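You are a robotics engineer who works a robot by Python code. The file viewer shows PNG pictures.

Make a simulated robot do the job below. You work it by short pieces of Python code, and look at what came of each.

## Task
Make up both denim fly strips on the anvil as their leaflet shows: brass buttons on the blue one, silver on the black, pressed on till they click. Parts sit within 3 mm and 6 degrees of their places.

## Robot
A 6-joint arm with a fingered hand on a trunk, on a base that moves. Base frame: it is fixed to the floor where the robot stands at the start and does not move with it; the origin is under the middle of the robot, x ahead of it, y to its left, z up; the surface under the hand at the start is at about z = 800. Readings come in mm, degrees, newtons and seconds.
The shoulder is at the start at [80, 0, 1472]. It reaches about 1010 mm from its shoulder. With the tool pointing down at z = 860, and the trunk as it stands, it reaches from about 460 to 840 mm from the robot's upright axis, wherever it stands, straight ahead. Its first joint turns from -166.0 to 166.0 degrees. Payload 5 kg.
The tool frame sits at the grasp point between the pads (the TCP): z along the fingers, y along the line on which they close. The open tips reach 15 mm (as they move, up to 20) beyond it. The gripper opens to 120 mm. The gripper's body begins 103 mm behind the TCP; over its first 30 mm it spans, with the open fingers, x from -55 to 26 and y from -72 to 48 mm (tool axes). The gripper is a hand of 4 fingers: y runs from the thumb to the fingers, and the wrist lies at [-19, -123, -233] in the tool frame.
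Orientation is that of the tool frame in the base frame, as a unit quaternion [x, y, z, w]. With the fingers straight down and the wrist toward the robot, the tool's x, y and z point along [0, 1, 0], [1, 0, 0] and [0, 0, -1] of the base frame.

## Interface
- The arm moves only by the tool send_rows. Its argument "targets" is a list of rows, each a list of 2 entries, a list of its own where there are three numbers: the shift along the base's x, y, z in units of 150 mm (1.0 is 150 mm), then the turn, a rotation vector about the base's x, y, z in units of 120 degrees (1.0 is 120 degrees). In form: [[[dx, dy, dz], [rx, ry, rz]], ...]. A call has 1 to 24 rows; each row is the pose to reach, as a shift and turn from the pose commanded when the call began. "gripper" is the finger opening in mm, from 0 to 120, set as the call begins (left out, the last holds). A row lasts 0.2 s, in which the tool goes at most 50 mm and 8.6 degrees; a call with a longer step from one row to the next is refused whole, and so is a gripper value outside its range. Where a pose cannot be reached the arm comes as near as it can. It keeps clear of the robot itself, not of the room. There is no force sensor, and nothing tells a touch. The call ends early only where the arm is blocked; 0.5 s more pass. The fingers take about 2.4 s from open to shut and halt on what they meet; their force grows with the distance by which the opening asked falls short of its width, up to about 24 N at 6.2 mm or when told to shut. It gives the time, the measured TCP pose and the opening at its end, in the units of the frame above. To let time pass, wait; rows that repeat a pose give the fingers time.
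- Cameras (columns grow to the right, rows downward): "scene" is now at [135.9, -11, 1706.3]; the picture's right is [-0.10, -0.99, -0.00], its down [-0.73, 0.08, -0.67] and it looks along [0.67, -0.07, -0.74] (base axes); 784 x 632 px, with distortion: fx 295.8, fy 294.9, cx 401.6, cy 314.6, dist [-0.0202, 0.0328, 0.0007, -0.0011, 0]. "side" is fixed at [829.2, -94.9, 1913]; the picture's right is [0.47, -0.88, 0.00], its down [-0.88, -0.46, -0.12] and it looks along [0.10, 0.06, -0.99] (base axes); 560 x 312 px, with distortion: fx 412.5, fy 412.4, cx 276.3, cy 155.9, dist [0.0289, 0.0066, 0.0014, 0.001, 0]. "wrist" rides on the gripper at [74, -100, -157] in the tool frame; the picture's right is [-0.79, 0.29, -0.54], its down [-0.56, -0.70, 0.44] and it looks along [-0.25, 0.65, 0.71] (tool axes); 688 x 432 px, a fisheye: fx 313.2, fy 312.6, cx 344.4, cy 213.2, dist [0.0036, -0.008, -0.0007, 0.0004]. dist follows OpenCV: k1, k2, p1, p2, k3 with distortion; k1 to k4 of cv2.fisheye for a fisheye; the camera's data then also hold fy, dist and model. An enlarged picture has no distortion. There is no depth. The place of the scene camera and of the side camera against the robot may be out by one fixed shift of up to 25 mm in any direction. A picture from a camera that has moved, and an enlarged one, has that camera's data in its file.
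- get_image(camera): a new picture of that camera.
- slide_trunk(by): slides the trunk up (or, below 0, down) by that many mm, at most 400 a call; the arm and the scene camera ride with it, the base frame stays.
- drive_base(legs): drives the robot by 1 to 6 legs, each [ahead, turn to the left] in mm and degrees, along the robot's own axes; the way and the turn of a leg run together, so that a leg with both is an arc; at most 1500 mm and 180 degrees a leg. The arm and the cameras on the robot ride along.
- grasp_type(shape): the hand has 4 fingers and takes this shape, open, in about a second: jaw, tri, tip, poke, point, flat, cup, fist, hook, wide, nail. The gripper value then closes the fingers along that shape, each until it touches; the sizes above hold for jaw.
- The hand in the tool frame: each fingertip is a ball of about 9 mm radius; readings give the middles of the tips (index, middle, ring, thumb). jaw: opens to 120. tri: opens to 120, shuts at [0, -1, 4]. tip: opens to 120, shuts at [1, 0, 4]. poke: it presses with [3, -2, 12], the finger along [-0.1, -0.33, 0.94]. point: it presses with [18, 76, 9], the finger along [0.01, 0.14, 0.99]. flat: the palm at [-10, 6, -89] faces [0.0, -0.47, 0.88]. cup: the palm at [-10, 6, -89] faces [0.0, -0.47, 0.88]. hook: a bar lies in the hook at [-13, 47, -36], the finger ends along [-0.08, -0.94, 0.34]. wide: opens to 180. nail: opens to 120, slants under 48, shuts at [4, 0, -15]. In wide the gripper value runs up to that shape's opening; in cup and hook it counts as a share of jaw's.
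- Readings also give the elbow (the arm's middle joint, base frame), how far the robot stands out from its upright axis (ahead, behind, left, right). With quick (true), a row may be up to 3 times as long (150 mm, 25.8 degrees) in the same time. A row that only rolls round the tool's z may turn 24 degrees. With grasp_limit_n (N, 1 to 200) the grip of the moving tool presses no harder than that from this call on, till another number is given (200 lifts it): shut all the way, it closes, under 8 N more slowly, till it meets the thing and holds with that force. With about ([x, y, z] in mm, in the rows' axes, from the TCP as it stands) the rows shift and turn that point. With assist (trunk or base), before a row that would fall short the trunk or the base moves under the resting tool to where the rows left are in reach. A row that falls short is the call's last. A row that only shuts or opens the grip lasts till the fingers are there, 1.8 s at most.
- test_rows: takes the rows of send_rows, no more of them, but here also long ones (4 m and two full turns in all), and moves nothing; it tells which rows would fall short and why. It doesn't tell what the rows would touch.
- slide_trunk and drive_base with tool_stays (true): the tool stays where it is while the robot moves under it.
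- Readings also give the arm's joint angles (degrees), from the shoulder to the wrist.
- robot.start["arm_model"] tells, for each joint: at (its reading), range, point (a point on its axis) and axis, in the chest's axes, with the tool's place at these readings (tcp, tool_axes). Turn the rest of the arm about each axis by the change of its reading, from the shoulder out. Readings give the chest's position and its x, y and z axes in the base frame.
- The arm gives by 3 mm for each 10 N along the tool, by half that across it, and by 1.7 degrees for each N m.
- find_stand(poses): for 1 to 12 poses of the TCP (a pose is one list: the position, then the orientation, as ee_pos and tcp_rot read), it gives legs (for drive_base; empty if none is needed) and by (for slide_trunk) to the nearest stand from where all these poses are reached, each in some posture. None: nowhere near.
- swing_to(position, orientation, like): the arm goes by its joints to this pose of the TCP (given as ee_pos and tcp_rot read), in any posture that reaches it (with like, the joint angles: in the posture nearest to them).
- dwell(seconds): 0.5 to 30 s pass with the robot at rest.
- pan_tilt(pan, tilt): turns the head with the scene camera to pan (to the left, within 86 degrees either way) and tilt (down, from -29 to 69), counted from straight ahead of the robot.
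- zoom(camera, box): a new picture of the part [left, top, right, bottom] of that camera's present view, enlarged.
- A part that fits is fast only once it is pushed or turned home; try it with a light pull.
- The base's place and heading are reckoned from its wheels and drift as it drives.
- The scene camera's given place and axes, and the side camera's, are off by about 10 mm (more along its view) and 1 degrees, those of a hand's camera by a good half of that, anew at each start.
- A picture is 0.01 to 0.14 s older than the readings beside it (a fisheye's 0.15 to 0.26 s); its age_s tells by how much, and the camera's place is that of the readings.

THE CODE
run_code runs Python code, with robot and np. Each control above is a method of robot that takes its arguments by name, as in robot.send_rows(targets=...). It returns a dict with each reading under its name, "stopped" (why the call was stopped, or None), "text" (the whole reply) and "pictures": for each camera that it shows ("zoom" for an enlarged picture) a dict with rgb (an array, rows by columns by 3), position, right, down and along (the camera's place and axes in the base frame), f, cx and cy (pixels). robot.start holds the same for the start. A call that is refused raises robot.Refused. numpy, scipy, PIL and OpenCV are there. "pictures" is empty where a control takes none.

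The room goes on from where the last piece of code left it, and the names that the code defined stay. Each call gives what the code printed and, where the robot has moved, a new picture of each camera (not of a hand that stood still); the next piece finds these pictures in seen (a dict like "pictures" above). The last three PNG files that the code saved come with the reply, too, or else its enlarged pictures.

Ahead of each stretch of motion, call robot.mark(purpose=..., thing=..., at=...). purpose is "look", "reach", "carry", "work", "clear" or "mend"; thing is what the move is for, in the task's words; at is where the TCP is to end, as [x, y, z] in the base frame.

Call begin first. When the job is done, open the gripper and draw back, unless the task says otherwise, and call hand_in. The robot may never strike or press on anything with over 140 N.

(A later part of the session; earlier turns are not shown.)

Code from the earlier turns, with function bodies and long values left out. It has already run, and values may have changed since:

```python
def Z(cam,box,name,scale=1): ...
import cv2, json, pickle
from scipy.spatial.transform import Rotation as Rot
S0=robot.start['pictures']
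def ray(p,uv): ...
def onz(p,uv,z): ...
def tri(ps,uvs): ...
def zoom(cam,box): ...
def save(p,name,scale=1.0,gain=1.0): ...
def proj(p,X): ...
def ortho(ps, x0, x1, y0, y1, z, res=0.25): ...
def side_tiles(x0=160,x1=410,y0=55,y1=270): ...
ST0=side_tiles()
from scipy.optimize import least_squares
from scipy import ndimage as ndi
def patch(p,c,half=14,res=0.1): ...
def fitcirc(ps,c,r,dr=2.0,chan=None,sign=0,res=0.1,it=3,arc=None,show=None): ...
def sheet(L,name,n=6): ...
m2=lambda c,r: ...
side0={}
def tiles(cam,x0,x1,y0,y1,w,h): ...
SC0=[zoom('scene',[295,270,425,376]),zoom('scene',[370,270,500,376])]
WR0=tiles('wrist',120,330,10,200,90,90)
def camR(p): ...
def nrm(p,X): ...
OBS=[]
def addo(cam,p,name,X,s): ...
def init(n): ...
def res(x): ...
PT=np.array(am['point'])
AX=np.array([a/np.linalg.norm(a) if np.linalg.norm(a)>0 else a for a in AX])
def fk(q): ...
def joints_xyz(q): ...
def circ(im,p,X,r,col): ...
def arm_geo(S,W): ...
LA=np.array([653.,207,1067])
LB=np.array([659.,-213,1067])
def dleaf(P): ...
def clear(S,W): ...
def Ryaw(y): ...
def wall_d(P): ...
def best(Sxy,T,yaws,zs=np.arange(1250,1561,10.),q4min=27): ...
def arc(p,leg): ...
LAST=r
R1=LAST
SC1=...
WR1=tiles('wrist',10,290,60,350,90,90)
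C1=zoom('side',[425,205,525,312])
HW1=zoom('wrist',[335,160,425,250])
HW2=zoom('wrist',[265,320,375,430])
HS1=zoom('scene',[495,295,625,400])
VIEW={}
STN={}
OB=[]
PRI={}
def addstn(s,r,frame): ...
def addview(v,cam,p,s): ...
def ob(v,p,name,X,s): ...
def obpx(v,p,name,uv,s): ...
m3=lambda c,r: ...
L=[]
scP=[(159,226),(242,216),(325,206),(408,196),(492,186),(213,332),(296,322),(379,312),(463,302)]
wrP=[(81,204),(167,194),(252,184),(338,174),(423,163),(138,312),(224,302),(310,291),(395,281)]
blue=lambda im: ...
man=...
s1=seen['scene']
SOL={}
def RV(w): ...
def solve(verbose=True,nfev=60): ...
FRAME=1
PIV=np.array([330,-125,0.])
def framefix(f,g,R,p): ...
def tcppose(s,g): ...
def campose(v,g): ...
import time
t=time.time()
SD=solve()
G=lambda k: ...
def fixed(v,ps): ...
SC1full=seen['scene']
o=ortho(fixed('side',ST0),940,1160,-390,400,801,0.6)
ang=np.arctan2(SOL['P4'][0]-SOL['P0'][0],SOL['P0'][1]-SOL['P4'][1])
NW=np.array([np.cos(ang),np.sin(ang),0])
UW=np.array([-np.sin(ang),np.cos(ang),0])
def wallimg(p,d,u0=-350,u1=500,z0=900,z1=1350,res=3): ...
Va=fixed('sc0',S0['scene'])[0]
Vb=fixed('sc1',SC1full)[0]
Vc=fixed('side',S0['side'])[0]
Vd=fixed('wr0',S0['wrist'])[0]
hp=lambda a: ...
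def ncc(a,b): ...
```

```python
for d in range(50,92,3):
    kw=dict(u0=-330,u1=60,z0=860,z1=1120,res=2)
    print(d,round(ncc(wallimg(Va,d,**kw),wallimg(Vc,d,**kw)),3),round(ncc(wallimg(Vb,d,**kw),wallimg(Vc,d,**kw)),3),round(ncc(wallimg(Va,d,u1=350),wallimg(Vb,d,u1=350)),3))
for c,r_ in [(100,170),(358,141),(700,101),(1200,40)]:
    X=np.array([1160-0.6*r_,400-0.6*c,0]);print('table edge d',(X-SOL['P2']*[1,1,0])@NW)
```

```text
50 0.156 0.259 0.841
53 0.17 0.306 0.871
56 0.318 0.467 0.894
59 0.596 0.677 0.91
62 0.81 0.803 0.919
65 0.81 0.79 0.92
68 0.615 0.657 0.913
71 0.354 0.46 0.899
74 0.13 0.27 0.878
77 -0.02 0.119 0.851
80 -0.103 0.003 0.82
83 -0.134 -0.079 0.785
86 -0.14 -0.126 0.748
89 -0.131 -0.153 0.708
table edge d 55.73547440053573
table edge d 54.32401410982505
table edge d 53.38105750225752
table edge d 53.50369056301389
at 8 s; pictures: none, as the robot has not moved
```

```python
def refresh_world():
    global LA,LB,NW,UW,WD
    LA=SOL['LTL'].copy();LB=SOL['LTR'].copy()
    ang=np.arctan2(SOL['P4'][0]-SOL['P0'][0],SOL['P0'][1]-SOL['P4'][1])
    NW=np.array([np.cos(ang),np.sin(ang),0]);UW=np.array([-np.sin(ang),np.cos(ang),0]);WD=SOL['P2']@NW+63*np.linalg.norm(SOL['P4']-SOL['P0'])/169.5
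refresh_world()
def wall_d(P): return WD-P@NW
def side_pt(name,z):
    d=nrm(ST0[0],side0[name][0]);R,p=campose('side',G);d=R@d;return p+d*(z-p[2])/d[2]
def cur(r=None):
    r=r or LAST;return np.array(r['ee_pos'],float),Rot.from_quat(r['tcp_rot']).as_matrix()
def yawof(R): return np.degrees(np.arctan2(R[1,1],R[0,1]))
def chest(r=None):
    # chest pose from the tool reading and the joint angles (steadier than the chest reading)
    r=r or LAST;return np.array(r['chest position'],float),np.array(r['chest axes'],float).T
def ik(p,R,q0,ch):
    pc=ch[1].T@(p-ch[0]);Rc=ch[1].T@R;I=[0,1,3,4,5,6];q=np.array(q0,float)
    for it in range(40):
        pp,RR,F=fk(q);e=np.concatenate([pc-pp,Rot.from_matrix(Rc@RR.T).as_rotvec()*200])
        if np.linalg.norm(e)<0.05: break
        J=np.array([np.concatenate([np.cross(F[i][0]@AX[i],pp-(F[i][0]@PT[i]+F[i][1])),F[i][0]@AX[i]*200]) for i in I]).T
        dq=np.degrees(np.linalg.solve(J.T@J+np.eye(6)*4,J.T@e));q[I]+=dq*min(1,15/np.abs(dq).max())
    return q,np.linalg.norm(e)
def armclear(q,ch):
    J,Ax=joints_xyz(q);J=[ch[1]@j+ch[0] for j in J];fd=ch[1]@Ax[4];fd=fd*np.sign(fd@(J[5]-J[4]))
    c=min(dleaf(J[5]-np.linspace(0,300,31)[:,None]*fd).min()-55,dleaf(J[3])-65,dleaf(J[3]+(J[1]-J[3])*np.array([[.15],[.3],[.5]])).min()-70)
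    return float(c),J[5]
def Rpose(yaw,tilt=0): return Ryaw(yaw)@RV([0,tilt,0])
def interp(p0,R0,p1,R1,n,ease=True):
    w=Rot.from_matrix(R1@R0.T).as_rotvec();s=np.arange(1,n+1)/n
    if ease: s=0.5*s+0.5*(3*s**2-2*s**3)
    return [(p0+(p1-p0)*k,Rot.from_rotvec(w*k).as_matrix()@R0) for k in s]
def rows_of(path,base=None):
    p0,R0=base or cur()
    out=[];prev=np.zeros(3)
    for p,R in path:
        w=Rot.from_matrix(R@R0.T).as_rotvec();a=np.linalg.norm(w)
        if a>1e-6:
            w2=w*(1-2*np.pi/a)
            if np.linalg.norm(w2-prev)<np.linalg.norm(w-prev): w=w2
        prev=w;out.append([((p-p0)/150).tolist(),(np.degrees(w)/120).tolist()])
    return out
def check(path,q=None,ch=None,pr=True):
    q=LAST['joint angles'] if q is None else q;ch=ch or chest();worst=999
    for p,R in path:
        q,e=ik(p,R,q,ch);c,W=armclear(q,ch);worst=min(worst,c)
        if pr: print(p.round(),round(yawof(R)),q.round(),'err',round(e,1),'leaf',round(c),'wrist-wall',round(wall_d(W)))
    return worst,q
for i in range(9): print(i,side_pt('T%d'%i,SOL['H0'][2]))
p,R=cur();pp,RR,_=fk(LAST['joint angles']);ch=chest();print('fk',ch[1]@pp+ch[0],p)
T=side_pt('T3',810)
path=interp(p,R,np.array([T[0],T[1],900]),Rpose(85),13)
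check(path);check([(np.array([T[0],T[1],803]),Rpose(85))])
print(robot.test_rows(targets=rows_of(path))['text'])
```

```text
0 [854.09 -56.2  810.5 ]
1 [816.56 -73.5  810.5 ]
2 [ 835.24 -243.12  810.5 ]
3 [ 838.08 -272.8   810.5 ]
4 [ 844.55 -320.18  810.5 ]
5 [ 987.82 -314.55  810.5 ]
6 [1036.   -234.58  810.5 ]
7 [ 986.7  -182.48  810.5 ]
8 [ 959.46 -208.99  810.5 ]
fk [ 872.81 -375.17 1239.63] [ 873.7 -375.4 1239.6]
[ 872. -371. 1224.] 12 [  49.   27.    0.  116.   32. -114.  -32.] err 0.0 leaf 111 wrist-wall 399
[ 870. -364. 1203.] 16 [  49.   25.    0.  114.   33. -113.  -37.] err 0.0 leaf 109 wrist-wall 397
[ 867. -357. 1177.] 22 [  49.   23.    0.  112.   35. -112.  -43.] err 0.0 leaf 107 wrist-wall 394
[ 864. -348. 1149.] 29 [  49.   21.    0.  109.   37. -111.  -50.] err 0.0 leaf 100 wrist-wall 390
[ 861. -339. 1118.] 36 [  49.   20.    0.  105.   38. -110.  -58.] err 0.0 leaf 93 wrist-wall 384
[ 858. -329. 1086.] 43 [  48.   19.    0.  101.   39. -109.  -66.] err 0.0 leaf 87 wrist-wall 375
[ 854. -319. 1053.] 50 [  47.   18.    0.   96.   39. -109.  -75.] err 0.0 leaf 81 wrist-wall 365
[ 851. -310. 1021.] 57 [  46.   18.    0.   91.   39. -108.  -83.] err 0.0 leaf 75 wrist-wall 355
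[ 848. -300.  991.] 64 [  45.   18.    0.   85.   38. -108.  -91.] err 0.0 leaf 69 wrist-wall 343
[ 845. -292.  962.] 71 [  44.   19.    0.   80.   37. -107.  -99.] err 0.0 leaf 61 wrist-wall 332
[ 842. -284.  937.] 77 [  43.   19.    0.   74.   36. -106. -105.] err 0.0 leaf 54 wrist-wall 322
[ 840. -278.  916.] 81 [  42.   20.    0.   70.   34. -105. -111.] err 0.0 leaf 49 wrist-wall 313
[ 838. -273.  900.] 85 [  41.   21.    0.   66.   33. -104. -115.] err 0.0 leaf 45 wrist-wall 306
[ 838. -273.  803.] 85 [  41.   29.    0.   35.   32.  -84. -127.] err 0.0 leaf 48 wrist-wall 306
every row is in reach
fingertips at the last pose, as now bent (base frame): [[844.0, -208.0, 895.0], [850.0, -277.0, 955.0], [871.0, -283.0, 965.0], [833.0, -342.0, 899.0]]
at 8 s; pictures: scene, wrist, side
```

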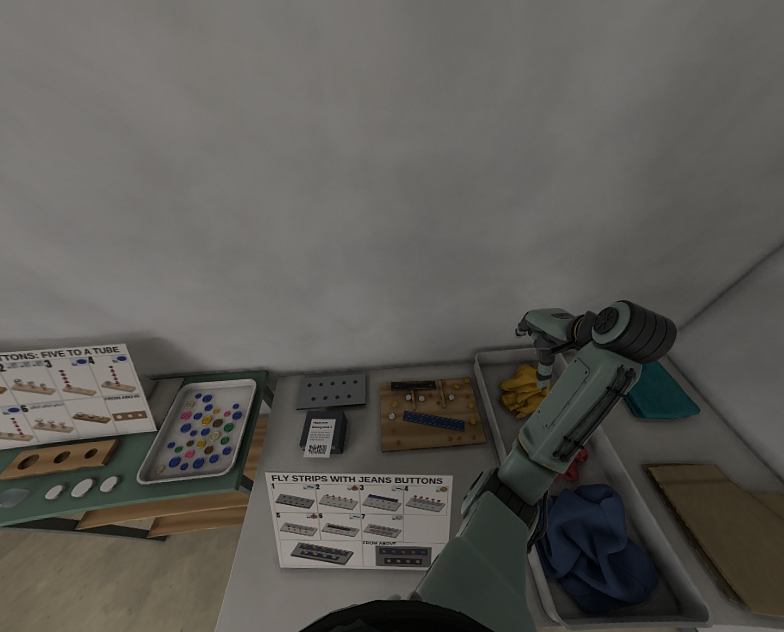

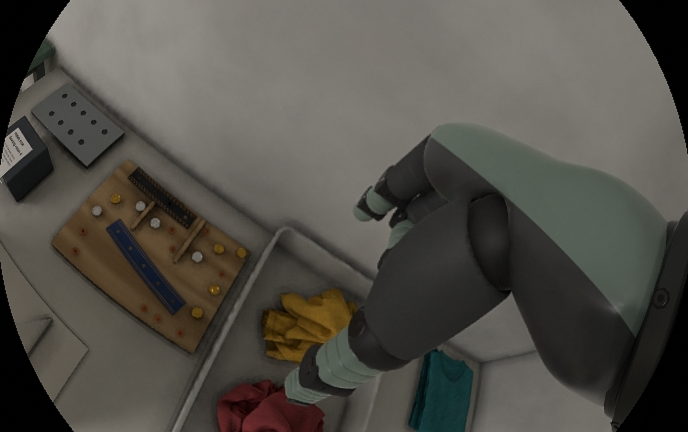

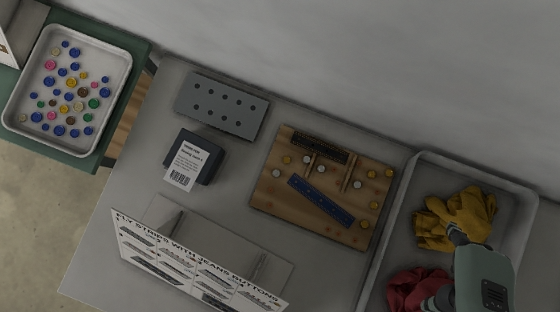

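```python
LOG=[]
def send(path,base=None,**kw):
    global LAST
    r=robot.send_rows(targets=rows_of(path,base),**kw);LAST=r;LOG.append({k:v for k,v in r.items() if k!='pictures'})
    p,R=cur();e=p-path[-1][0];w=np.degrees(Rot.from_matrix(R@path[-1][1].T).as_rotvec())
    print('t',r['time'],'pos',p,'err',e,'rot err',w,'width',r['width'],'stopped',r['stopped'],'chest z',r['chest position'][2],'q',r['joint angles'])
    print('  tips',r['fingertips'][0],r['fingertips'][3])
    return r
goal=np.array([T[0],T[1],890])
path=interp(*cur(),goal,Rpose(70),13)
print(check(path,pr=False),check([(np.array([T[0],T[1],803]),Rpose(70))]))
robot.mark(purpose='reach',thing='first tack on the board',at=goal.tolist())
r=send(path,gripper=24);print(r['text'])
```

```text
[ 838. -273.  803.] 70 [  43.   22.    0.   47.   36.  -82. -114.] err 0.0 leaf 31 wrist-wall 338
(39.943165260291835, array([  42.78,   16.59,    0.  ,   70.53,   35.82,  -96.53, -103.62])) (30.793574433609137, array([  42.79,   21.88,    0.  ,   47.02,   35.98,  -81.73, -114.28]))
t 11.2 pos [ 836.8 -272.6  890.3] err [-1.28  0.28  0.3 ] rot err [-0.34  0.06  0.08] width 24.3 stopped None chest z 1558.7 q [42.7, 16.4, 0.0, 70.8, 35.6, -96.6, -103.6]
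  tips [4.0, 20.8, -15.0] [4.6, -21.4, -17.4]
time: 11.2
ee_pos: [836.8, -272.6, 890.3]
tcp_rot: [0.173, 0.985, -0.003, 0.0]
width: 24.3
shape: nail
fingertips: [[4.0, 20.8, -15.0], [-11.6, -3.4, -55.3], [-32.6, -8.8, -64.5], [4.6, -21.4, -17.4]]
joint angles: [42.7, 16.4, 0.0, 70.8, 35.6, -96.6, -103.6]
elbow: [535.4, -199.8, 1179.4]
joints allow a turn about the tool's z of: [250.0, -80.0]
trunk travel left (down, up): [-837.0, 3.0]
robot x, y, heading: [331.7, -124.9, 8.2]
stands out: [549.0, 296.0, 338.0, 399.0]
chest position: [333.4, -126.0, 1558.7]
chest axes: [[0.9904, 0.1383, -0.0001], [-0.1383, 0.9904, 0.0], [0.0001, 0.0, 1.0]]
head pan, tilt: [-5.8, 47.6]
at 11 s; pictures: scene, wrist, side
```

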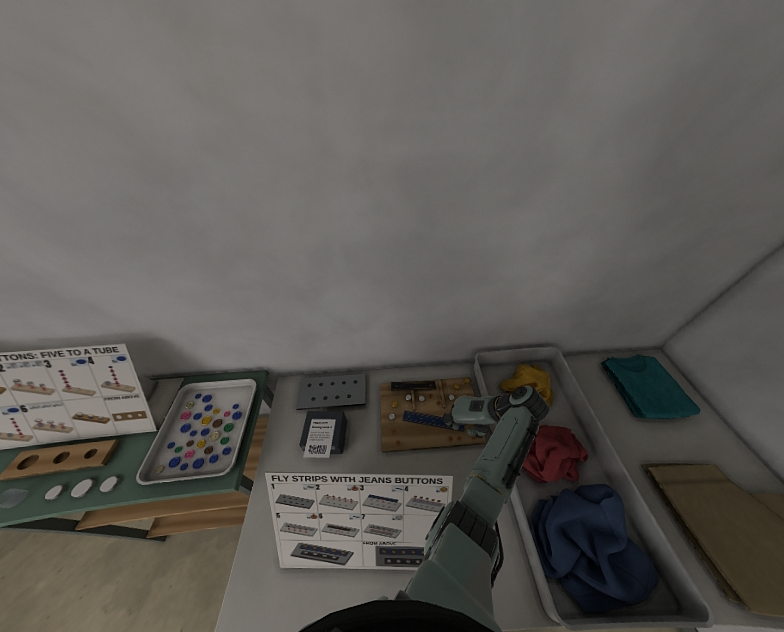

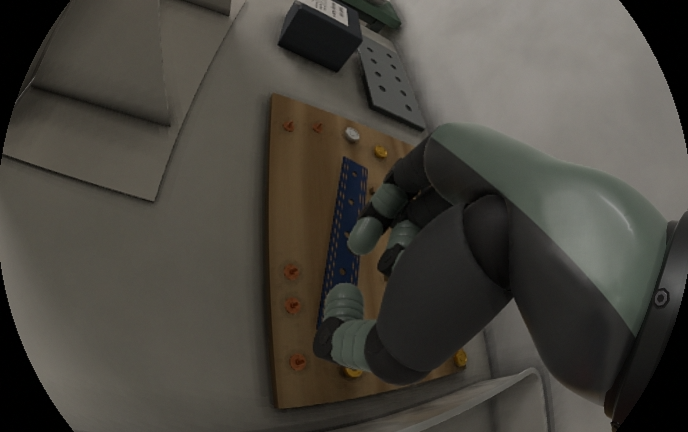

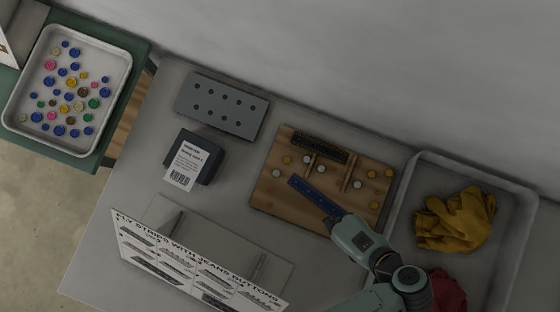

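```python
R2=LAST
HW3=zoom('wrist',[300,200,410,310]);save(HW3,'a.png',1.5,2.2)
HW4=zoom('wrist',[280,130,540,390]);save(HW4,'b.png',1.5,2.2)
HS2=zoom('scene',[425,375,525,455]);save(HS2,'c.png',1.5,2.0)
WR2=tiles('wrist',255,430,25,400,90,90)
SD2=zoom('side',[315,200,408,262])
```

```text
at 11 s; pictures: a.png, b.png, c.png
```

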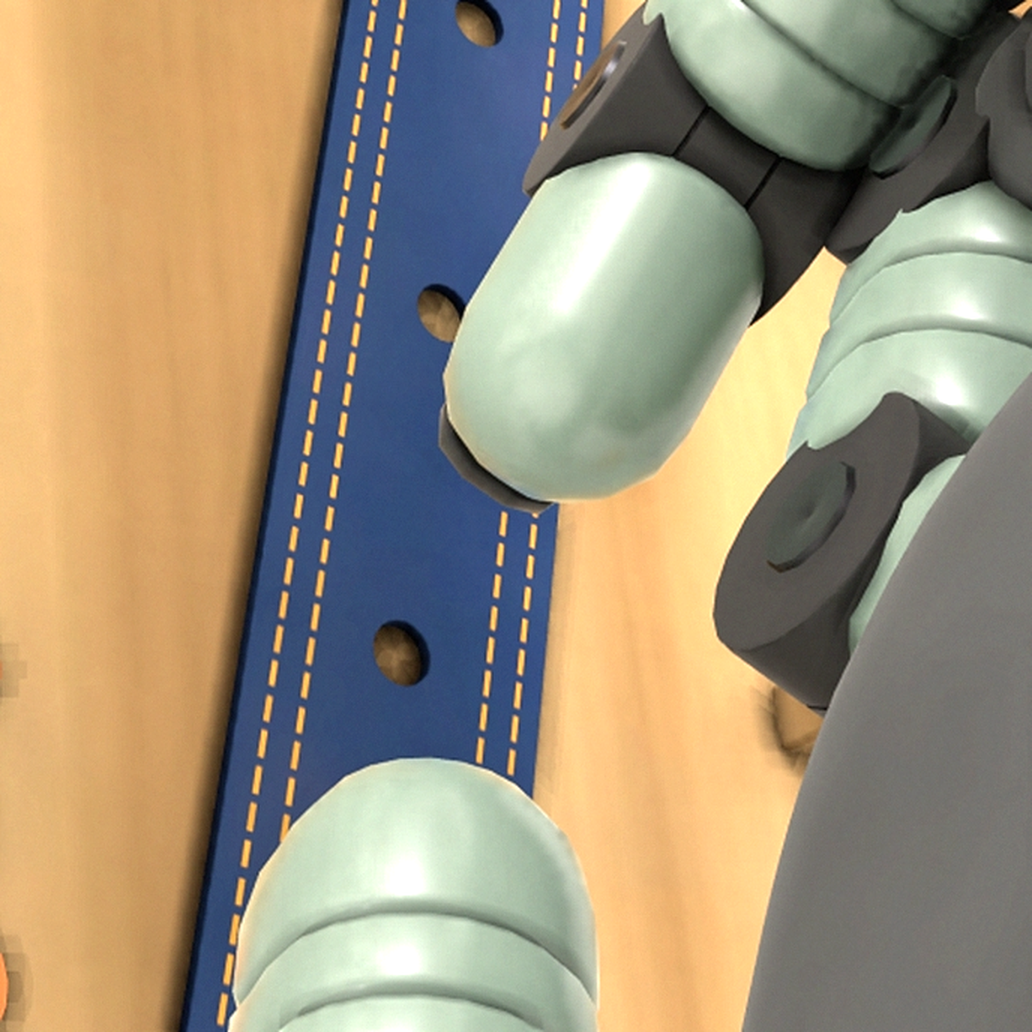

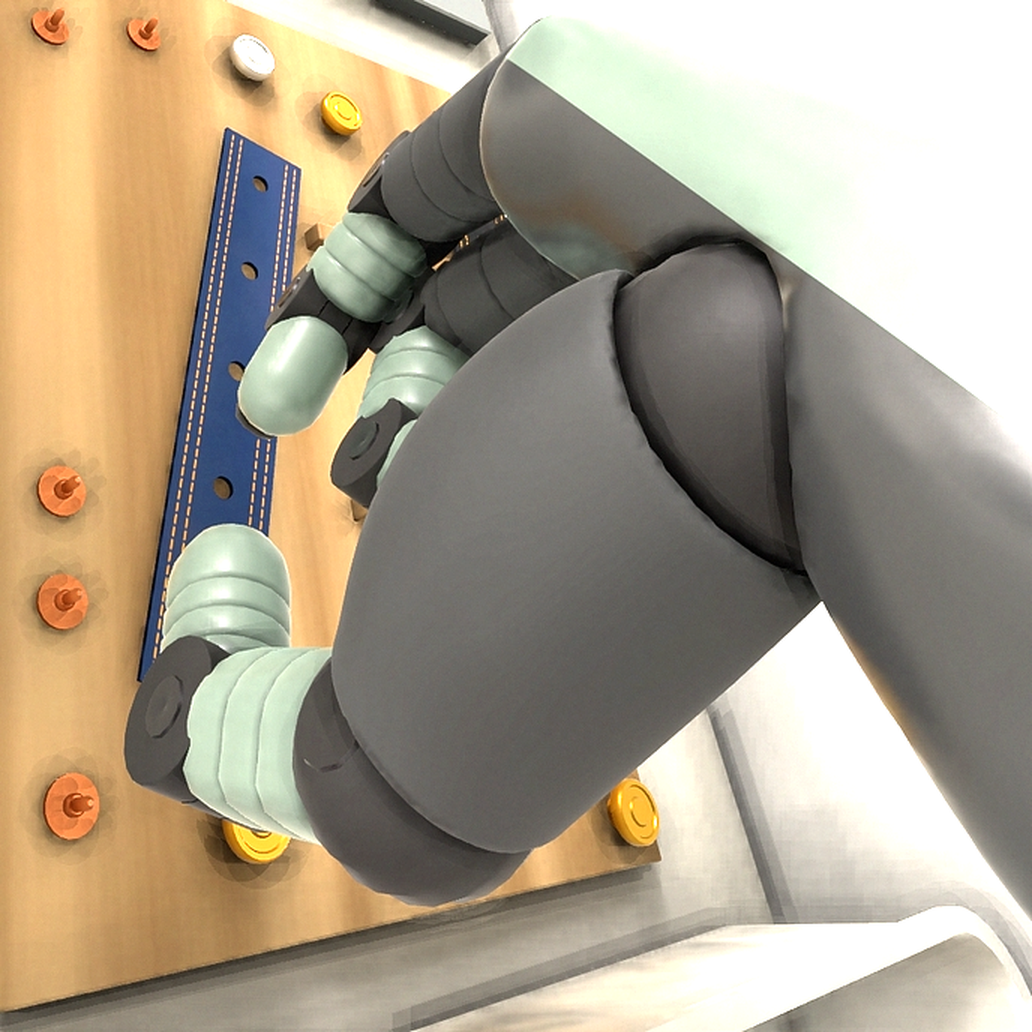

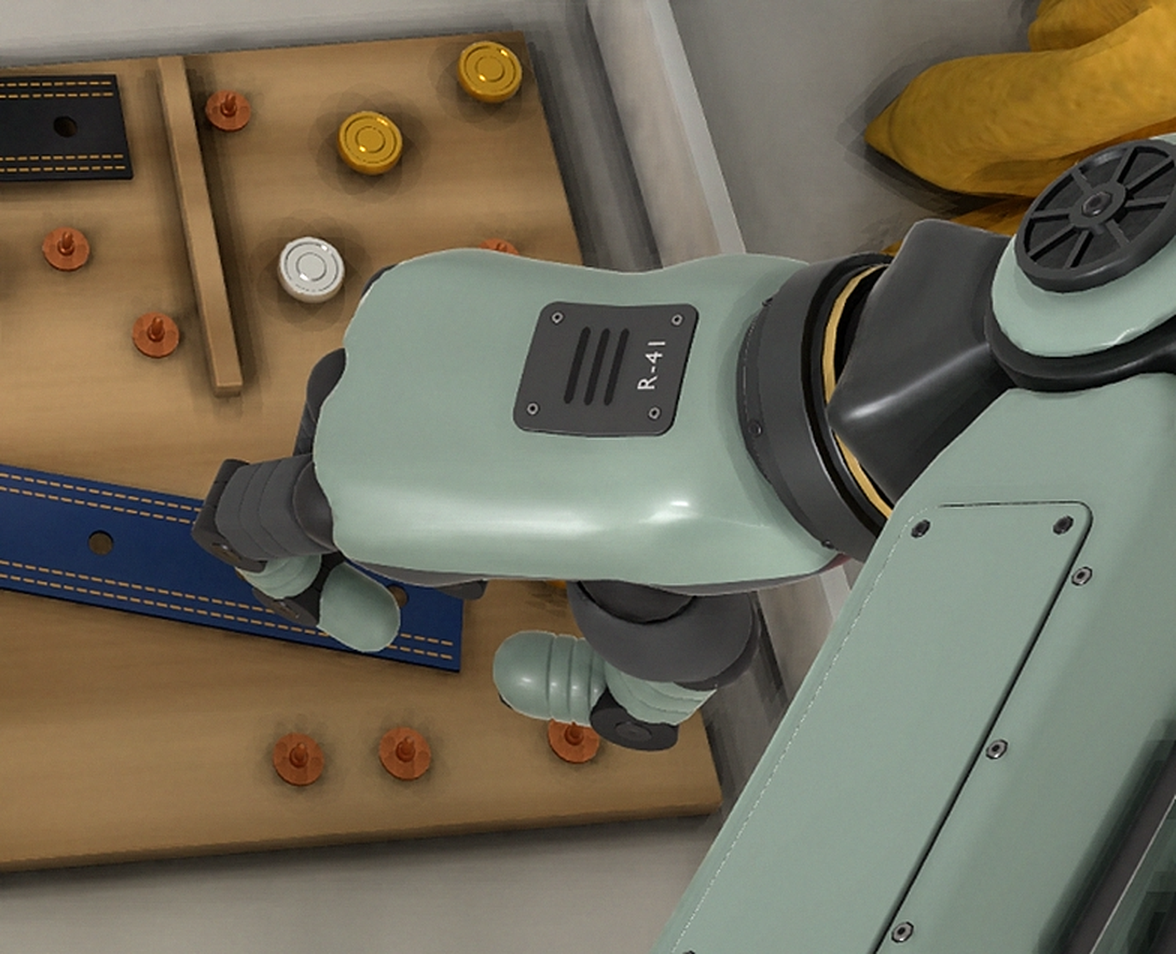

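```python
addstn(2,R2,1);addview('wr2','wrist',WR2[0],2);addview('sc2','scene',HS2,2)
SC2=[zoom('scene',[280,355,410,461]),zoom('scene',[370,355,500,461])]
def obfix(v,name,X,s):
    R,p=campose(v,G);d=(np.array(X)-p)@R;OB.append((v,name,d/np.linalg.norm(d),s))
copper=lambda im:(im[...,0]-im[...,1])/(im[...,0]+im[...,1]+5)*255
FIT={'P':dict(r=7.55,dr=2,sign=1),'H':dict(r=3.5,dr=1.3,chan=blue,sign=1),'T':dict(r=7.0,dr=1.5,chan=copper,sign=-1)}
def auto(v,ps,names,s,off=(0,0,0),L=None,add=True):
    F=fixed(v,ps);out={}
    for k in names:
        c0=SOL[k] if k in SOL else side_pt(k,SOL['H0'][2])
        c,r_,e=fitcirc(F,c0+np.array(off),show=L,**FIT[k[0]]);out[k]=c
        print(v,k,(c-c0)[:2],round(r_,2),round(e,2))
        if add: obfix(v,k,c,s)
    return out
save(ortho(fixed('wr2',WR2),770,1110,-390,320,810.5,0.5),'a.png',gain=1.7)
save(ortho(fixed('sc2',SC2),770,1110,-390,320,810.5,0.5),'b.png',gain=1.7)
for k in ['H0','H1','H3','P0','P4','P8']: print(k,((320-SOL[k][1])*2).round(),((1110-SOL[k][0])*2).round())
```

```text
H0 853.0 406.0
H1 936.0 419.0
H3 1104.0 443.0
P0 108.0 198.0
P4 444.0 157.0
P8 416.0 275.0
at 11 s; pictures: a.png, b.png
```

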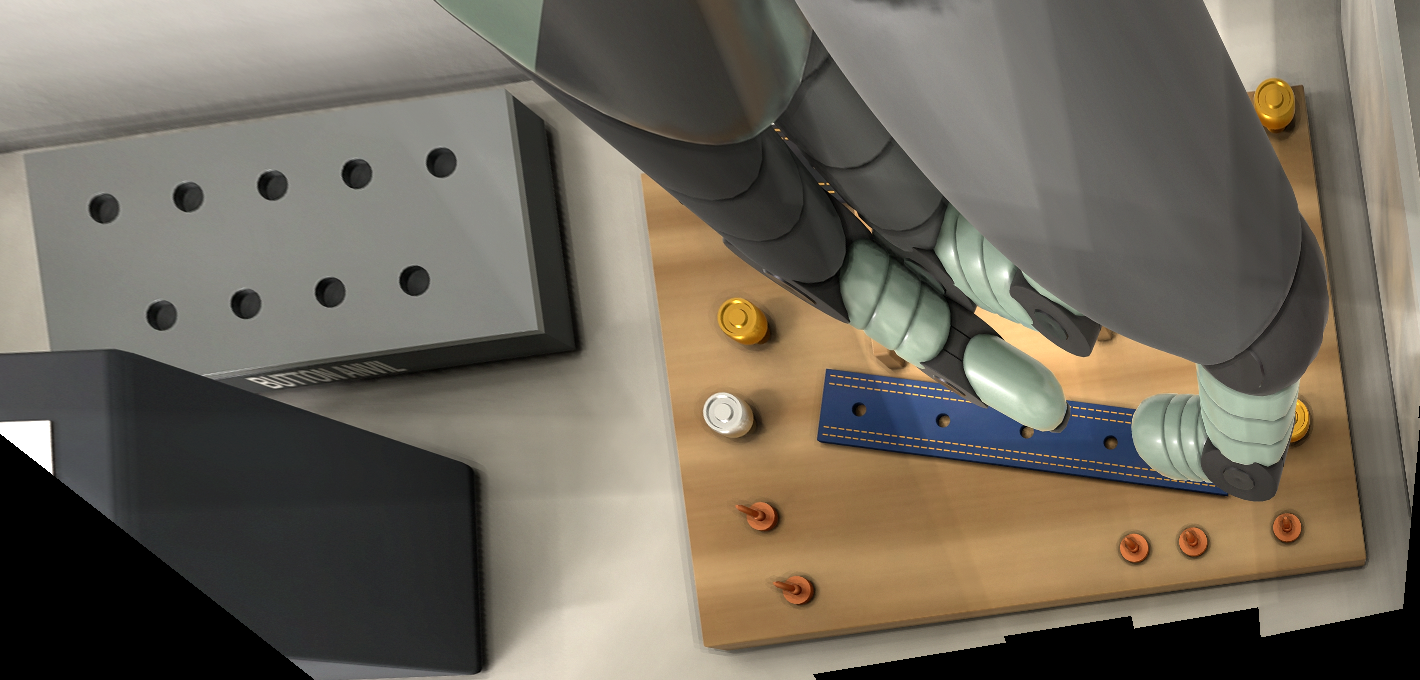

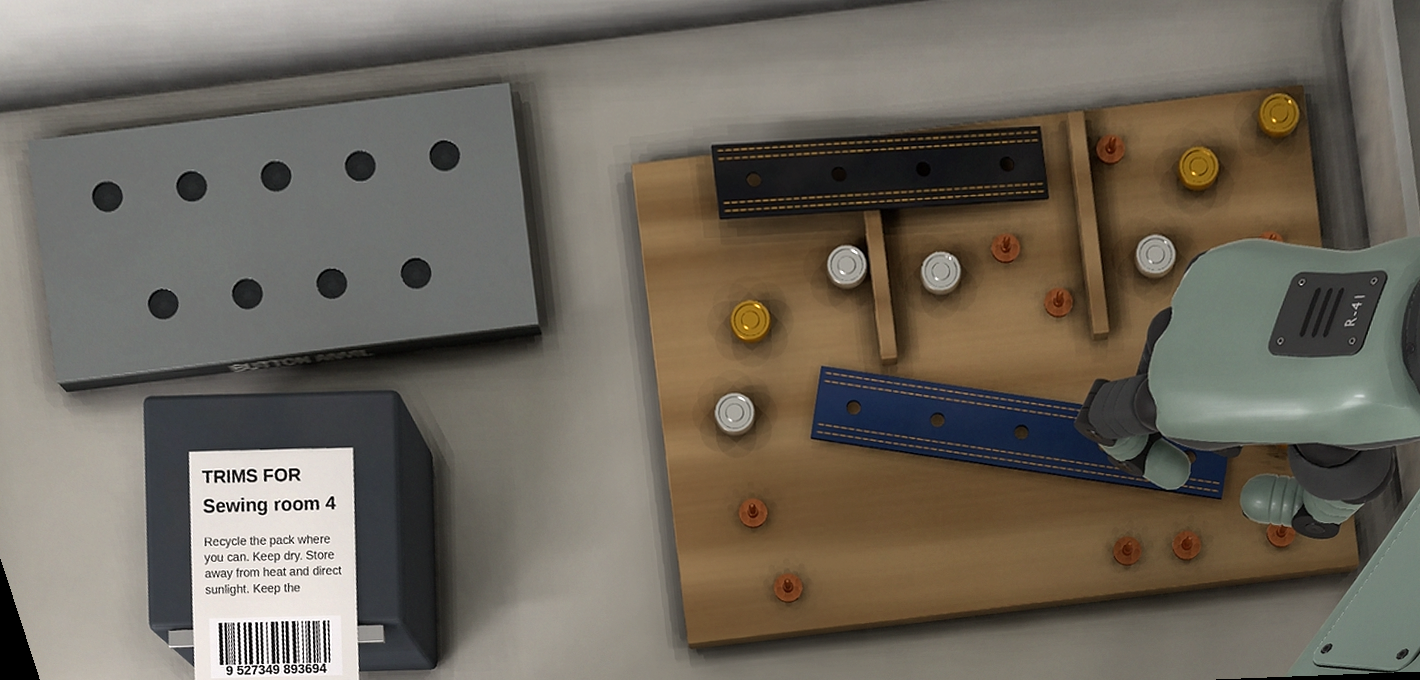

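```python
m4=lambda c,r:np.array([1110-0.5*r,320-0.5*c,810.5])
L=[];F=fixed('wr2',WR2)
for i,q in enumerate([(104,208),(188,197),(272,185),(357,173),(441,162),(162,315),(246,304),(330,292),(414,281)]):
    c=fitcirc(F,m4(*q),7.6,2,sign=1,show=L);obfix('wr2','P%d'%i,c[0],8e-4)
for i,q in zip([0,1,3],[(860,410),(943,421),(1110,443)]):
    c=fitcirc(F,m4(*q),3.5,1.3,chan=blue,sign=1,show=L);obfix('wr2','H%d'%i,c[0],1e-3)
for i,q in zip([0,1,2,3,4],[(763,516),(799,590),(1134,548),(1193,542),(1287,528)]):
    c=fitcirc(F,m4(*q),7,1.5,chan=copper,sign=-1,show=L);obfix('wr2','T%d'%i,c[0],1e-3);print(c)
for k,q in {'B0':(739,318),'B2':(1274,98),'cNR':(1366,563),'aNR':(544,330),'aFR':(507,90)}.items(): obfix('wr2',k,m4(*q),1.5e-3)
OB[:]=[o for o in OB if not(o[1][0]=='T' and o[0]=='side')]
for i in range(9): OB.append(('side','T%d'%i,nrm(ST0[0],side0['T%d'%i][0]),3e-4))
auto('sc2',SC2,['P%d'%i for i in range(9)]+['H0','H1','H2'],2e-4,L=L)
auto('sc2',SC2,['T0','T1','T2','T3','T6','T7','T8'],5e-4,L=L)
for k,q in {'h_s1':(532,408),'h_s2':(557,317),'h_s3':(654,413)}.items(): obpx('sc2',HS2,k,np.array(q)/1.5,5e-4)
for k,a,b in [('h_i24',(562,385),(365,617)),('h_t24',(417,935),(535,674))]:
    obpx('wr2',HW3,k,np.array(a)/1.5,4e-3);obpx('sc2',HS2,k,np.array(b)/1.5,1.5e-3)
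PRI['h_i24']=(np.array([4.0,20.8,-15.0]),0.8);PRI['h_t24']=(np.array([4.6,-21.4,-17.4]),0.8)
sheet(L,'a.png',9)
SD=solve()
for k in ['P0','P4','H0','T0','T3','B0','cNR','LTL','LTR','tubFL','boxFR','h_i24','h_t24','h_s1']: print(k,SOL[k],SD[k])
print('pitch',np.linalg.norm(SOL['P4']-SOL['P0'])/4,np.linalg.norm(SOL['H4']-SOL['H0'])/4)
save(SD2,'b.png',2,1.8)
```

```text
(array([851.84, -60.79, 810.5 ]), np.float64(7.731178097488719), 0.2270292214911791)
(array([815.06, -78.86, 810.5 ]), np.float64(7.647201893531608), 0.22513705448792865)
(array([ 836.17, -246.96,  810.5 ]), np.float64(7.280550209279443), 0.09626355726656044)
(array([ 839.22, -276.43,  810.5 ]), np.float64(7.339446290263118), 0.0955192897699007)
(array([ 846.45, -323.38,  810.5 ]), np.float64(7.288084249182515), 0.05359059264639896)
sc2 P0 [-0.5  -0.74] 7.59 0.05
sc2 P1 [-0.48 -0.68] 7.57 0.05
sc2 P2 [-0.49 -0.67] 7.57 0.05
sc2 P3 [-0.54 -0.6 ] 7.59 0.05
sc2 P4 [-0.55 -0.54] 7.57 0.05
sc2 P5 [-0.48 -0.72] 7.54 0.05
sc2 P6 [-0.49 -0.63] 7.6 0.05
sc2 P7 [-0.5  -0.62] 7.56 0.05
sc2 P8 [-0.48 -0.57] 7.6 0.05
sc2 H0 [-0.47 -0.34] 3.35 0.09
sc2 H1 [-0.68 -0.37] 3.34 0.09
sc2 H2 [-0.57 -0.29] 3.4 0.09
sc2 T0 [-0.34 -0.22] 7.52 0.09
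sc2 T1 [-0.42 -0.46] 7.32 0.1
sc2 T2 [-0.57 -0.2 ] 7.23 0.05
sc2 T3 [-0.72 -0.28] 7.29 0.09
sc2 T6 [-0.44 -0.21] 7.6 0.07
sc2 T7 [-0.35 -0.41] 7.52 0.13
sc2 T8 [-0.5  -0.29] 7.45 0.11
cost 48.49293797486338 n 267 worst [('wr2', 'h_t24', np.float64(1.7)), ('wr2', 'cNR', np.float64(1.6)), ('wr0', 'boxFR', np.float64(1.5)), ('sc2', 'h_i24', np.float64(1.3)), ('wr0', 'aFR', np.float64(1.2)), ('side', 'cNR', np.float64(1.2))]
('m', 'side') [ -0.3   -0.22  -1.03  -3.74  -9.63 -29.39] +- [0.11 0.1  0.3  2.05 2.63 2.11]
('m', 'scene') [ -0.15  -0.7   -0.02  -8.03 -13.86   7.52] +- [0.11 0.24 0.24 2.7  2.15 2.05]
('m', 'wrist') [-0.3   0.64 -0.22 -0.25 -1.37  4.1 ] +- [0.19 0.14 0.21 0.69 0.93 1.21]
('f', 0) [ 0.   -0.    0.7  -2.31  0.07  0.04] +- 
('f', 1) [ 0.  0. -0.  0. -0. -0.] +- 
('s', 0) [ 0.04 -0.02  0.03 -0.02 -0.01  0.1 ] +- 
('s', 1) [-0.07  0.09  0.21 -0.07 -0.04 -0.12] +- 
('s', 2) [ 0.06 -0.03 -0.57  0.08  0.04  0.02] +- 
('v', 'sc0') [ 0.03 -0.02 -0.1   0.2   0.08 -0.64] +- 
('v', 'sc1') [-0.02  0.01  0.07 -0.04  0.22  0.19] +- 
('v', 'sc2') [-0.    0.01  0.08 -0.1  -0.3   0.43] +- 
P0 [1010.56  266.3   810.81] [3.25 2.05 1.6 ]
P4 [1031.84   98.31  810.83] [2.47 1.74 1.6 ]
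H0 [ 908.28 -106.23  808.83] [1.43 1.08 1.58]
T0 [855.36 -56.33 808.2 ] [1.59 1.15 1.58]
T3 [ 840.19 -273.03  808.9 ] [0.84 0.77 1.74]
B0 [948.28 -54.86 815.86] [1.77 1.33 1.72]
cNR [ 829.94 -359.67  807.22] [0.99 0.73 2.14]
LTL [ 654.69  214.06 1063.26] [3.24 2.23 2.6 ]
LTR [ 665.44 -209.8  1064.35] [1.14 1.17 1.55]
tubFL [1126.64 -349.48  875.69] [5.86 3.29 5.87]
boxFR [887.88 108.14 870.52] [2.5  1.59 1.84]
h_i24 [  3.73  20.63 -14.74] [0.67 0.69 0.75]
h_t24 [  3.35 -22.17 -17.48] [0.79 0.72 0.75]
h_s1 [  -3.35    0.39 -139.38] [1.01 0.85 1.81]
pitch 42.334146089499804 42.39593539487713
at 11 s; pictures: a.png, b.png
```

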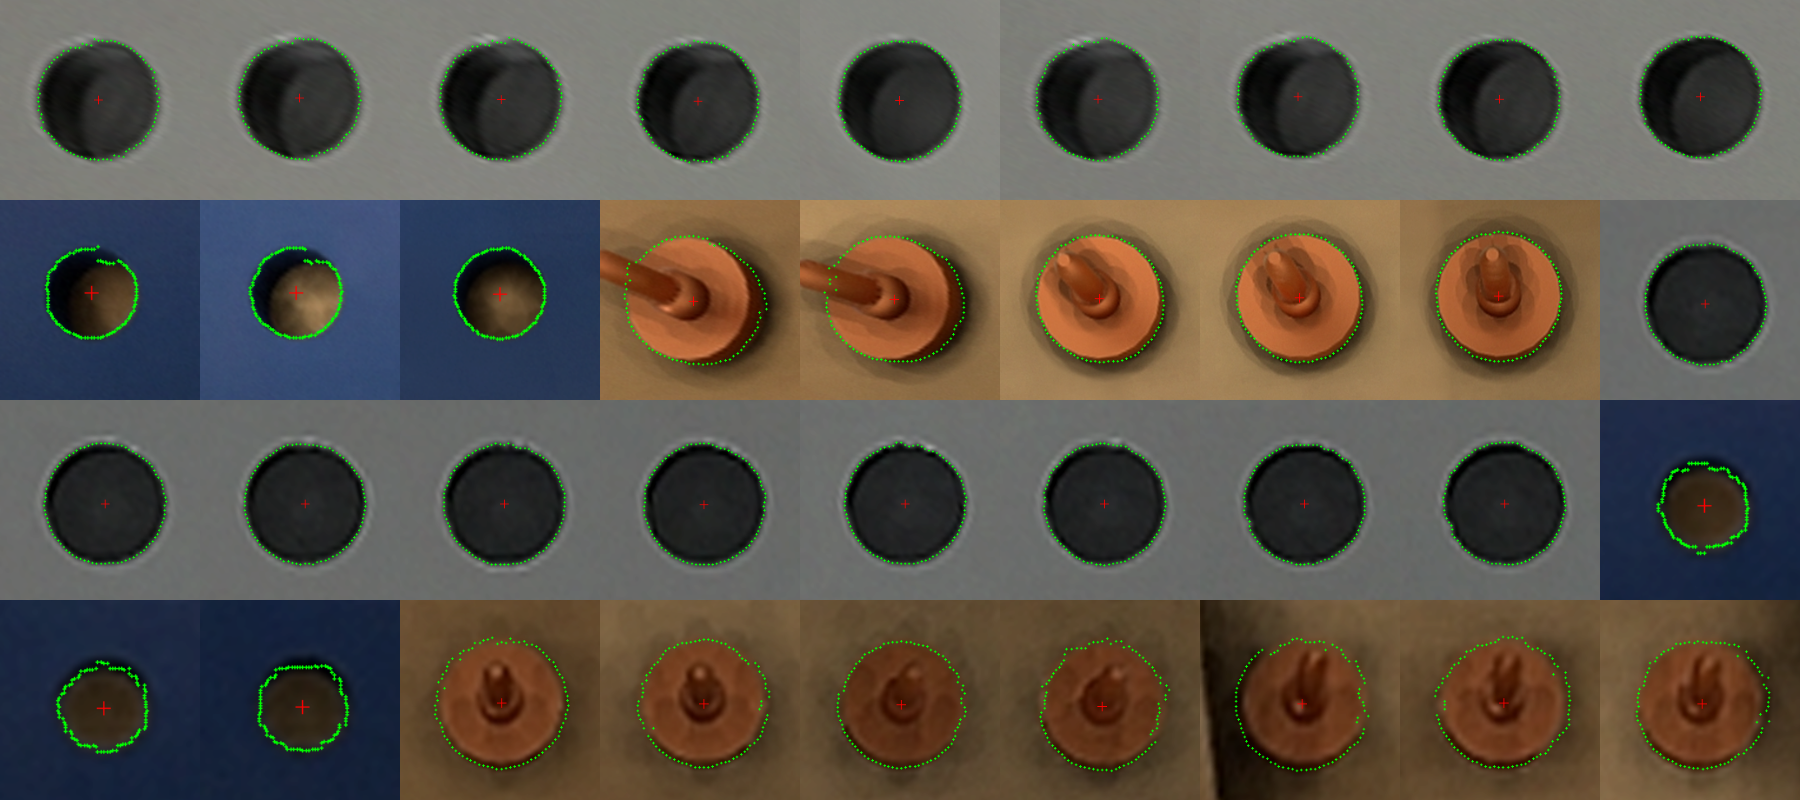

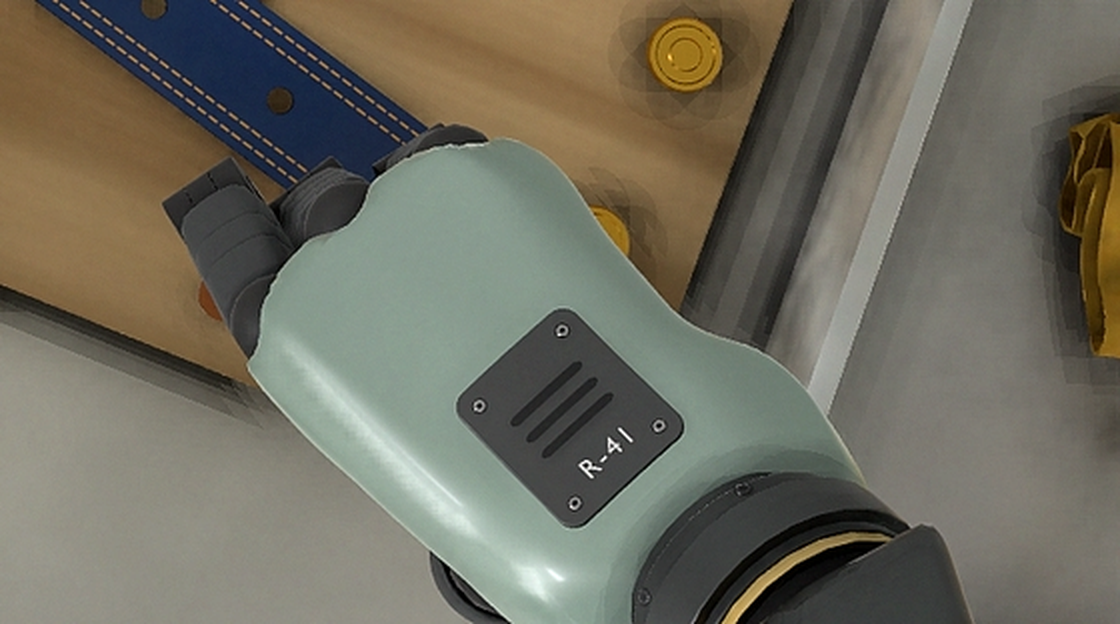

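```python
addview('side2','side',SD2,2)
for k,q in {'h_s1':(479,405),'h_s2':(562,330),'h_s3':(574,503),'h_s4':(659,426)}.items(): obpx('side2',SD2,k,np.array(q)/2,3e-4)
obpx('sc2',HS2,'h_s4',np.array([677,320])/1.5,5e-4);obpx('side',C1,'h_s4',np.array([881,679])/2.2,1e-3)
import inspect
SROT=0.2
_solve_src=None
def solve(verbose=True,nfev=60,show=None):
    names=sorted({o[1] for o in OB}); keys=[('m',c) for c in ('side','scene','wrist')]+[('f',f) for f in sorted({s['frame'] for s in STN.values()})]+[('s',s) for s in STN]+[('v',v) for v in VIEW if VIEW[v]['cam']=='scene']
    idx={};n=0
    for k in keys: idx[k]=slice(n,n+6);n+=6
    for k in names: idx[k]=slice(n,n+3);n+=3
    x0=np.zeros(n)
    for k in idx:
        if k in SOL: x0[idx[k]]=SOL[k]
        elif isinstance(k,str):
            A=np.eye(3)*1e-6;b=np.array([950,0,815])*1e-6
            for v,kk,d,s in OB:
                if kk==k:
                    Rc,pc=campose(v,G);d=Rc@d;M=np.eye(3)-np.outer(d,d);A+=M;b+=M@pc;st=VIEW[v]['stn']
            X=np.linalg.solve(A,b)
            if k.startswith('h_'): X=(X-STN[st]['p'])@STN[st]['R']
            x0[idx[k]]=PRI[k][0] if k in PRI else X
    vs=list(VIEW);OV=np.array([vs.index(o[0]) for o in OB]);OD=np.array([o[2] for o in OB]);OS=np.array([o[3] for o in OB]);ON=np.array([idx[o[1]].start for o in OB]);OH=np.array([o[1].startswith('h_') for o in OB])
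    def res(x):
        g=lambda k:x[idx[k]]
        C=[campose(v,g) for v in vs];Rc=np.array([c[0] for c in C])[OV];pc=np.array([c[1] for c in C])[OV]
        X=x[ON[:,None]+np.arange(3)].copy();TP={}
        for i in np.nonzero(OH)[0]:
            st=VIEW[OB[i][0]]['stn']
            if st not in TP: TP[st]=tcppose(st,g)
            X[i]=TP[st][0]@X[i]+TP[st][1]
        d=np.einsum('ni,nij->nj',X-pc,Rc);d/=np.linalg.norm(d,axis=1,keepdims=True)
        r=[((d-OD)/OS[:,None]).ravel()]
        for k in keys:
            if k[0]=='m': sg=[0.7]*3+[20]*3 if k[1]!='wrist' else [0.5]*3+[4]*3
            elif k[0]=='f': sg=[0.02,0.02,1.0,8,8,0.3] if k[1]!=FRAME else [1e-3]*6
            elif k[0]=='s': sg=[SROT]*3+[0.5]*3
            else: sg=[0.1,0.1,0.25,1,1,1]
            r.append(g(k)/sg)
        for k,(m,s) in PRI.items():
            if k in idx: r.append((g(k)-m)/s)
        r.append([(g('P%d'%i)[2]-g('P0')[2])/0.1 for i in range(1,9)]+[(g('H%d'%i)[2]-g('H0')[2])/0.2 for i in range(1,5)]+[(g('T%d'%i)[2]-g('T0')[2])/0.3 for i in range(1,9)])
        return np.concatenate(r)
    f=least_squares(res,x0,loss='soft_l1',f_scale=2,max_nfev=nfev,x_scale='jac')
    for k in idx: SOL[k]=f.x[idx[k]].copy()
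    e=np.linalg.norm(f.fun[:3*len(OB)].reshape(-1,3),axis=1)
    cov=np.linalg.pinv(f.jac.T@f.jac);SD={k:np.sqrt(np.diag(cov)[idx[k]]) for k in idx}
    if verbose:
        print('cost',round(f.cost,1),'n',len(OB),'worst',[(OB[i][0],OB[i][1],round(float(e[i]),1)) for i in np.argsort(-e)[:6]])
        for k in keys:
            if k[0] in 'ms': print(k,SOL[k],'+-',SD[k] if k[0]=='m' else '')
    for k in show or []: print(k,SOL[k],SD[k])
    print('pitch',np.linalg.norm(SOL['P4']-SOL['P0'])/4)
    return SD
SD=solve(show=['P0','P4','H0','T0','T3','B0','cNR','LTL','LTR','h_i24','h_t24','h_s1','h_s2','h_s3','h_s4'])
Rt,pt=tcppose(2,G);totool=lambda X:(X-pt)@Rt
w3=fixed('wr2',HW3)[0];w4=fixed('wr2',HW4)[0];s2=fixed('sc2',HS2)[0]
for n,w,a,b in [('thumb IP cap',w4,(163,707),(634,731)),('index DIP cap',w3,(591,84),(289,610)),('index PIP cap',w4,(372,176),(226,553))]:
    X,e=tri([w,s2],[np.array(a)/1.5,np.array(b)/1.5]);print(n,totool(X),e)
HS3=zoom('scene',[440,410,490,450]);save(HS3,'a.png',1.5,2.2)
u=proj(fixed('wr2',seen['wrist'] if False else R2['pictures']['wrist'])[0],SOL['T0'])[0];print(u)
TZ=zoom('wrist',[u[0]-20,u[1]-20,u[0]+20,u[1]+20]);save(TZ,'b.png',1.3,2)
u=proj(fixed('wr2',R2['pictures']['wrist'])[0],[912,-46,815])[0]
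BZ=zoom('wrist',[u[0]-20,u[1]-20,u[0]+20,u[1]+20]);save(BZ,'c.png',1.3,2)
```

```text
cost 40.4 n 273 worst [('wr2', 'cNR', 1.7), ('side', 'h_pip', 1.5), ('wr0', 'boxFR', 1.5), ('wr2', 'h_t24', 1.5), ('sc1', 'h_pip', 1.3), ('wr0', 'aFR', 1.3)]
('m', 'side') [ -0.39  -0.33  -0.87  -0.98 -10.7  -26.79] +- [0.13 0.11 0.33 2.22 2.87 2.46]
('m', 'scene') [ -0.23  -0.66   0.11  -7.54 -14.84  10.17] +- [0.12 0.26 0.26 2.86 2.31 2.43]
('m', 'wrist') [-0.41  0.63 -0.05 -0.23 -2.02  4.16] +- [0.23 0.18 0.25 0.79 1.05 1.36]
('s', 0) [ 0.01  0.    0.1  -0.02 -0.03  0.09] +- 
('s', 1) [-0.17  0.16  0.23 -0.16 -0.06 -0.15] +- 
('s', 2) [ 0.21 -0.01 -0.53  0.16  0.08  0.04] +- 
P0 [1010.61  264.14  812.43] [3.52 2.23 1.72]
P4 [1031.27   96.65  812.44] [2.66 1.88 1.72]
H0 [ 907.75 -106.76  810.1 ] [1.56 1.13 1.66]
T0 [855.11 -56.96 809.81] [1.75 1.21 1.65]
T3 [ 839.5  -272.84  809.85] [0.98 0.83 1.67]
B0 [947.77 -55.69 817.12] [1.91 1.4  1.81]
cNR [ 828.94 -359.12  808.4 ] [1.15 0.85 2.17]
LTL [ 656.32  212.81 1064.14] [3.51 2.38 2.65]
LTR [ 665.93 -209.6  1064.87] [1.26 1.32 1.61]
h_i24 [  3.83  20.68 -14.77] [0.66 0.69 0.75]
h_t24 [  3.54 -22.08 -17.49] [0.77 0.71 0.75]
h_s1 [  -5.      0.64 -136.47] [0.93 0.85 1.65]
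h_s2 [ -29.38    0.67 -136.22] [0.96 0.86 1.65]
h_s3 [  -5.19  -24.39 -154.24] [0.94 0.85 1.65]
h_s4 [ -29.8   -24.5  -153.14] [0.99 0.86 1.85]
pitch 42.19047889104523
thumb IP cap [ 10.07 -47.86 -22.68] [0.48, 0.48]
index DIP cap [ 12.2   40.18 -19.85] [1.09, 1.09]
index PIP cap [ 13.59  58.66 -42.49] [1.39, 1.39]
Traceback (most recent call last):
  File "code26", line 61, in <module>
    u=proj(fixed('wr2',seen['wrist'] if False else R2['pictures']['wrist'])[0],SOL['T0'])[0];print(u)
                                                   ~~~~~~~~~~~~~~^^^^^^^^^
KeyError: 'wrist'
at 11 s; pictures: a.png
```

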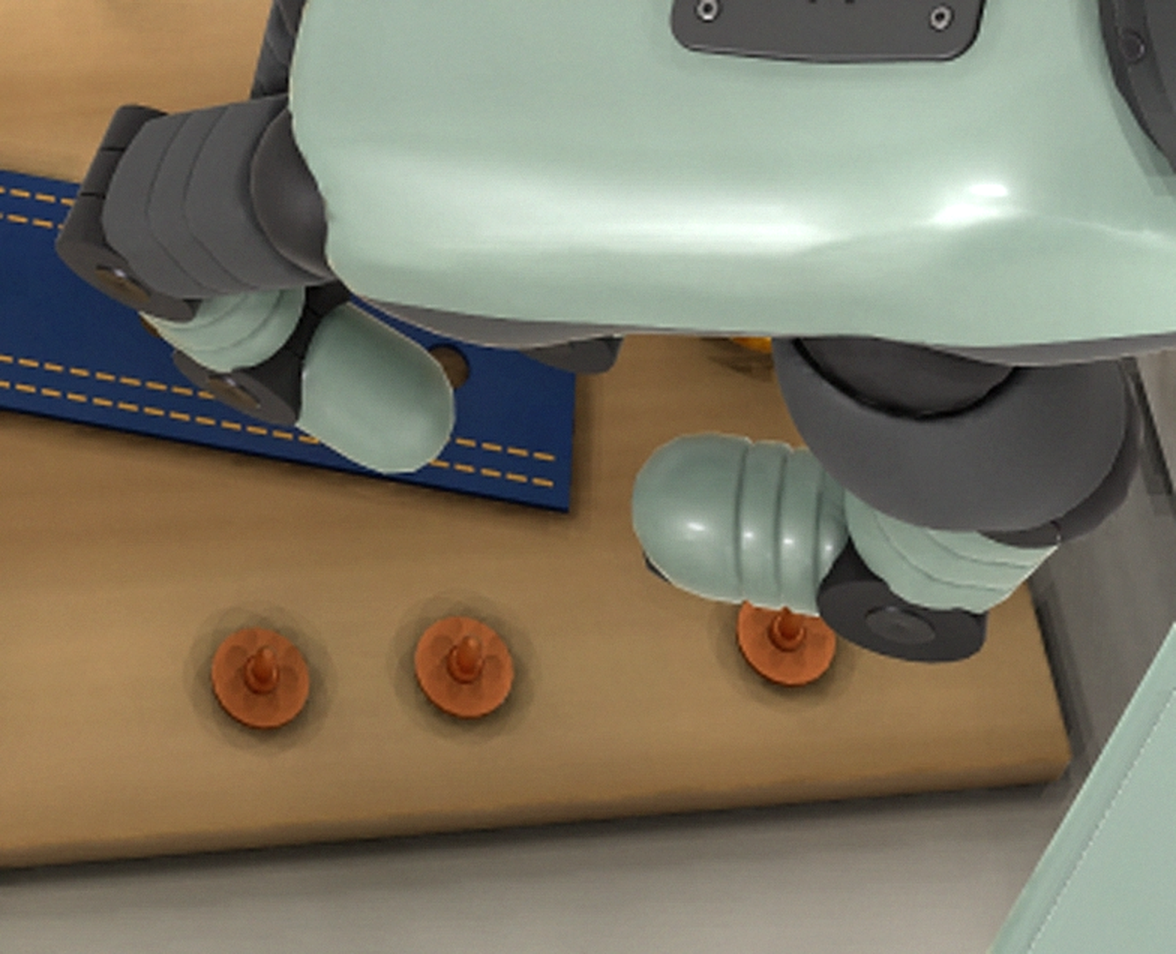

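```python
def wfull(): return robot.get_image(camera='wrist')['pictures']['wrist']
WF2=wfull()
def zat(v,full,X,half=20):
    u=proj(fixed(v,full)[0],X)[0];cam=VIEW[v]['cam'];h,w=full['rgb'].shape[:2]
    return zoom(cam,[max(u[0]-half,0),max(u[1]-half*h/w*(w/h if cam=='wrist' else 1),0),min(u[0]+half,w),min(u[1]+half*h/w*(w/h if cam=='wrist' else 1),h)])
TZ=zat('wr2',WF2,SOL['T0']+[0,0,4],14);print(TZ['f'],TZ['rgb'].shape)
BZ=zat('wr2',WF2,[911,-47,814],14)
T3Z=zat('wr2',WF2,SOL['T3']+[0,0,4],16)
save(TZ,'a.png',1.3,2);save(BZ,'b.png',1.3,1.6);save(T3Z,'c.png',1.3,2)
w2=fixed('wr1',HW2)[0];s1=fixed('sc1',HS1)[0];Rt1,pt1=tcppose(1,G)
for a,b in [((246,605),(393,802)),((392,636),(438,790))]:
    X,e=tri([w2,s1],[np.array(a)/1.3,np.array(b)/1.4]);print((X-pt1)@Rt1,e)
print(SOL['h_tip_ip'])
```

```text
2566.5 (688, 688, 3)
[  5.78 -80.16   5.83] [0.04, 0.04]
[ -7.34 -77.95   6.31] [0.44, 0.44]
[ 14.04 -62.87 -21.72]
at 11 s; pictures: a.png, b.png, c.png
```

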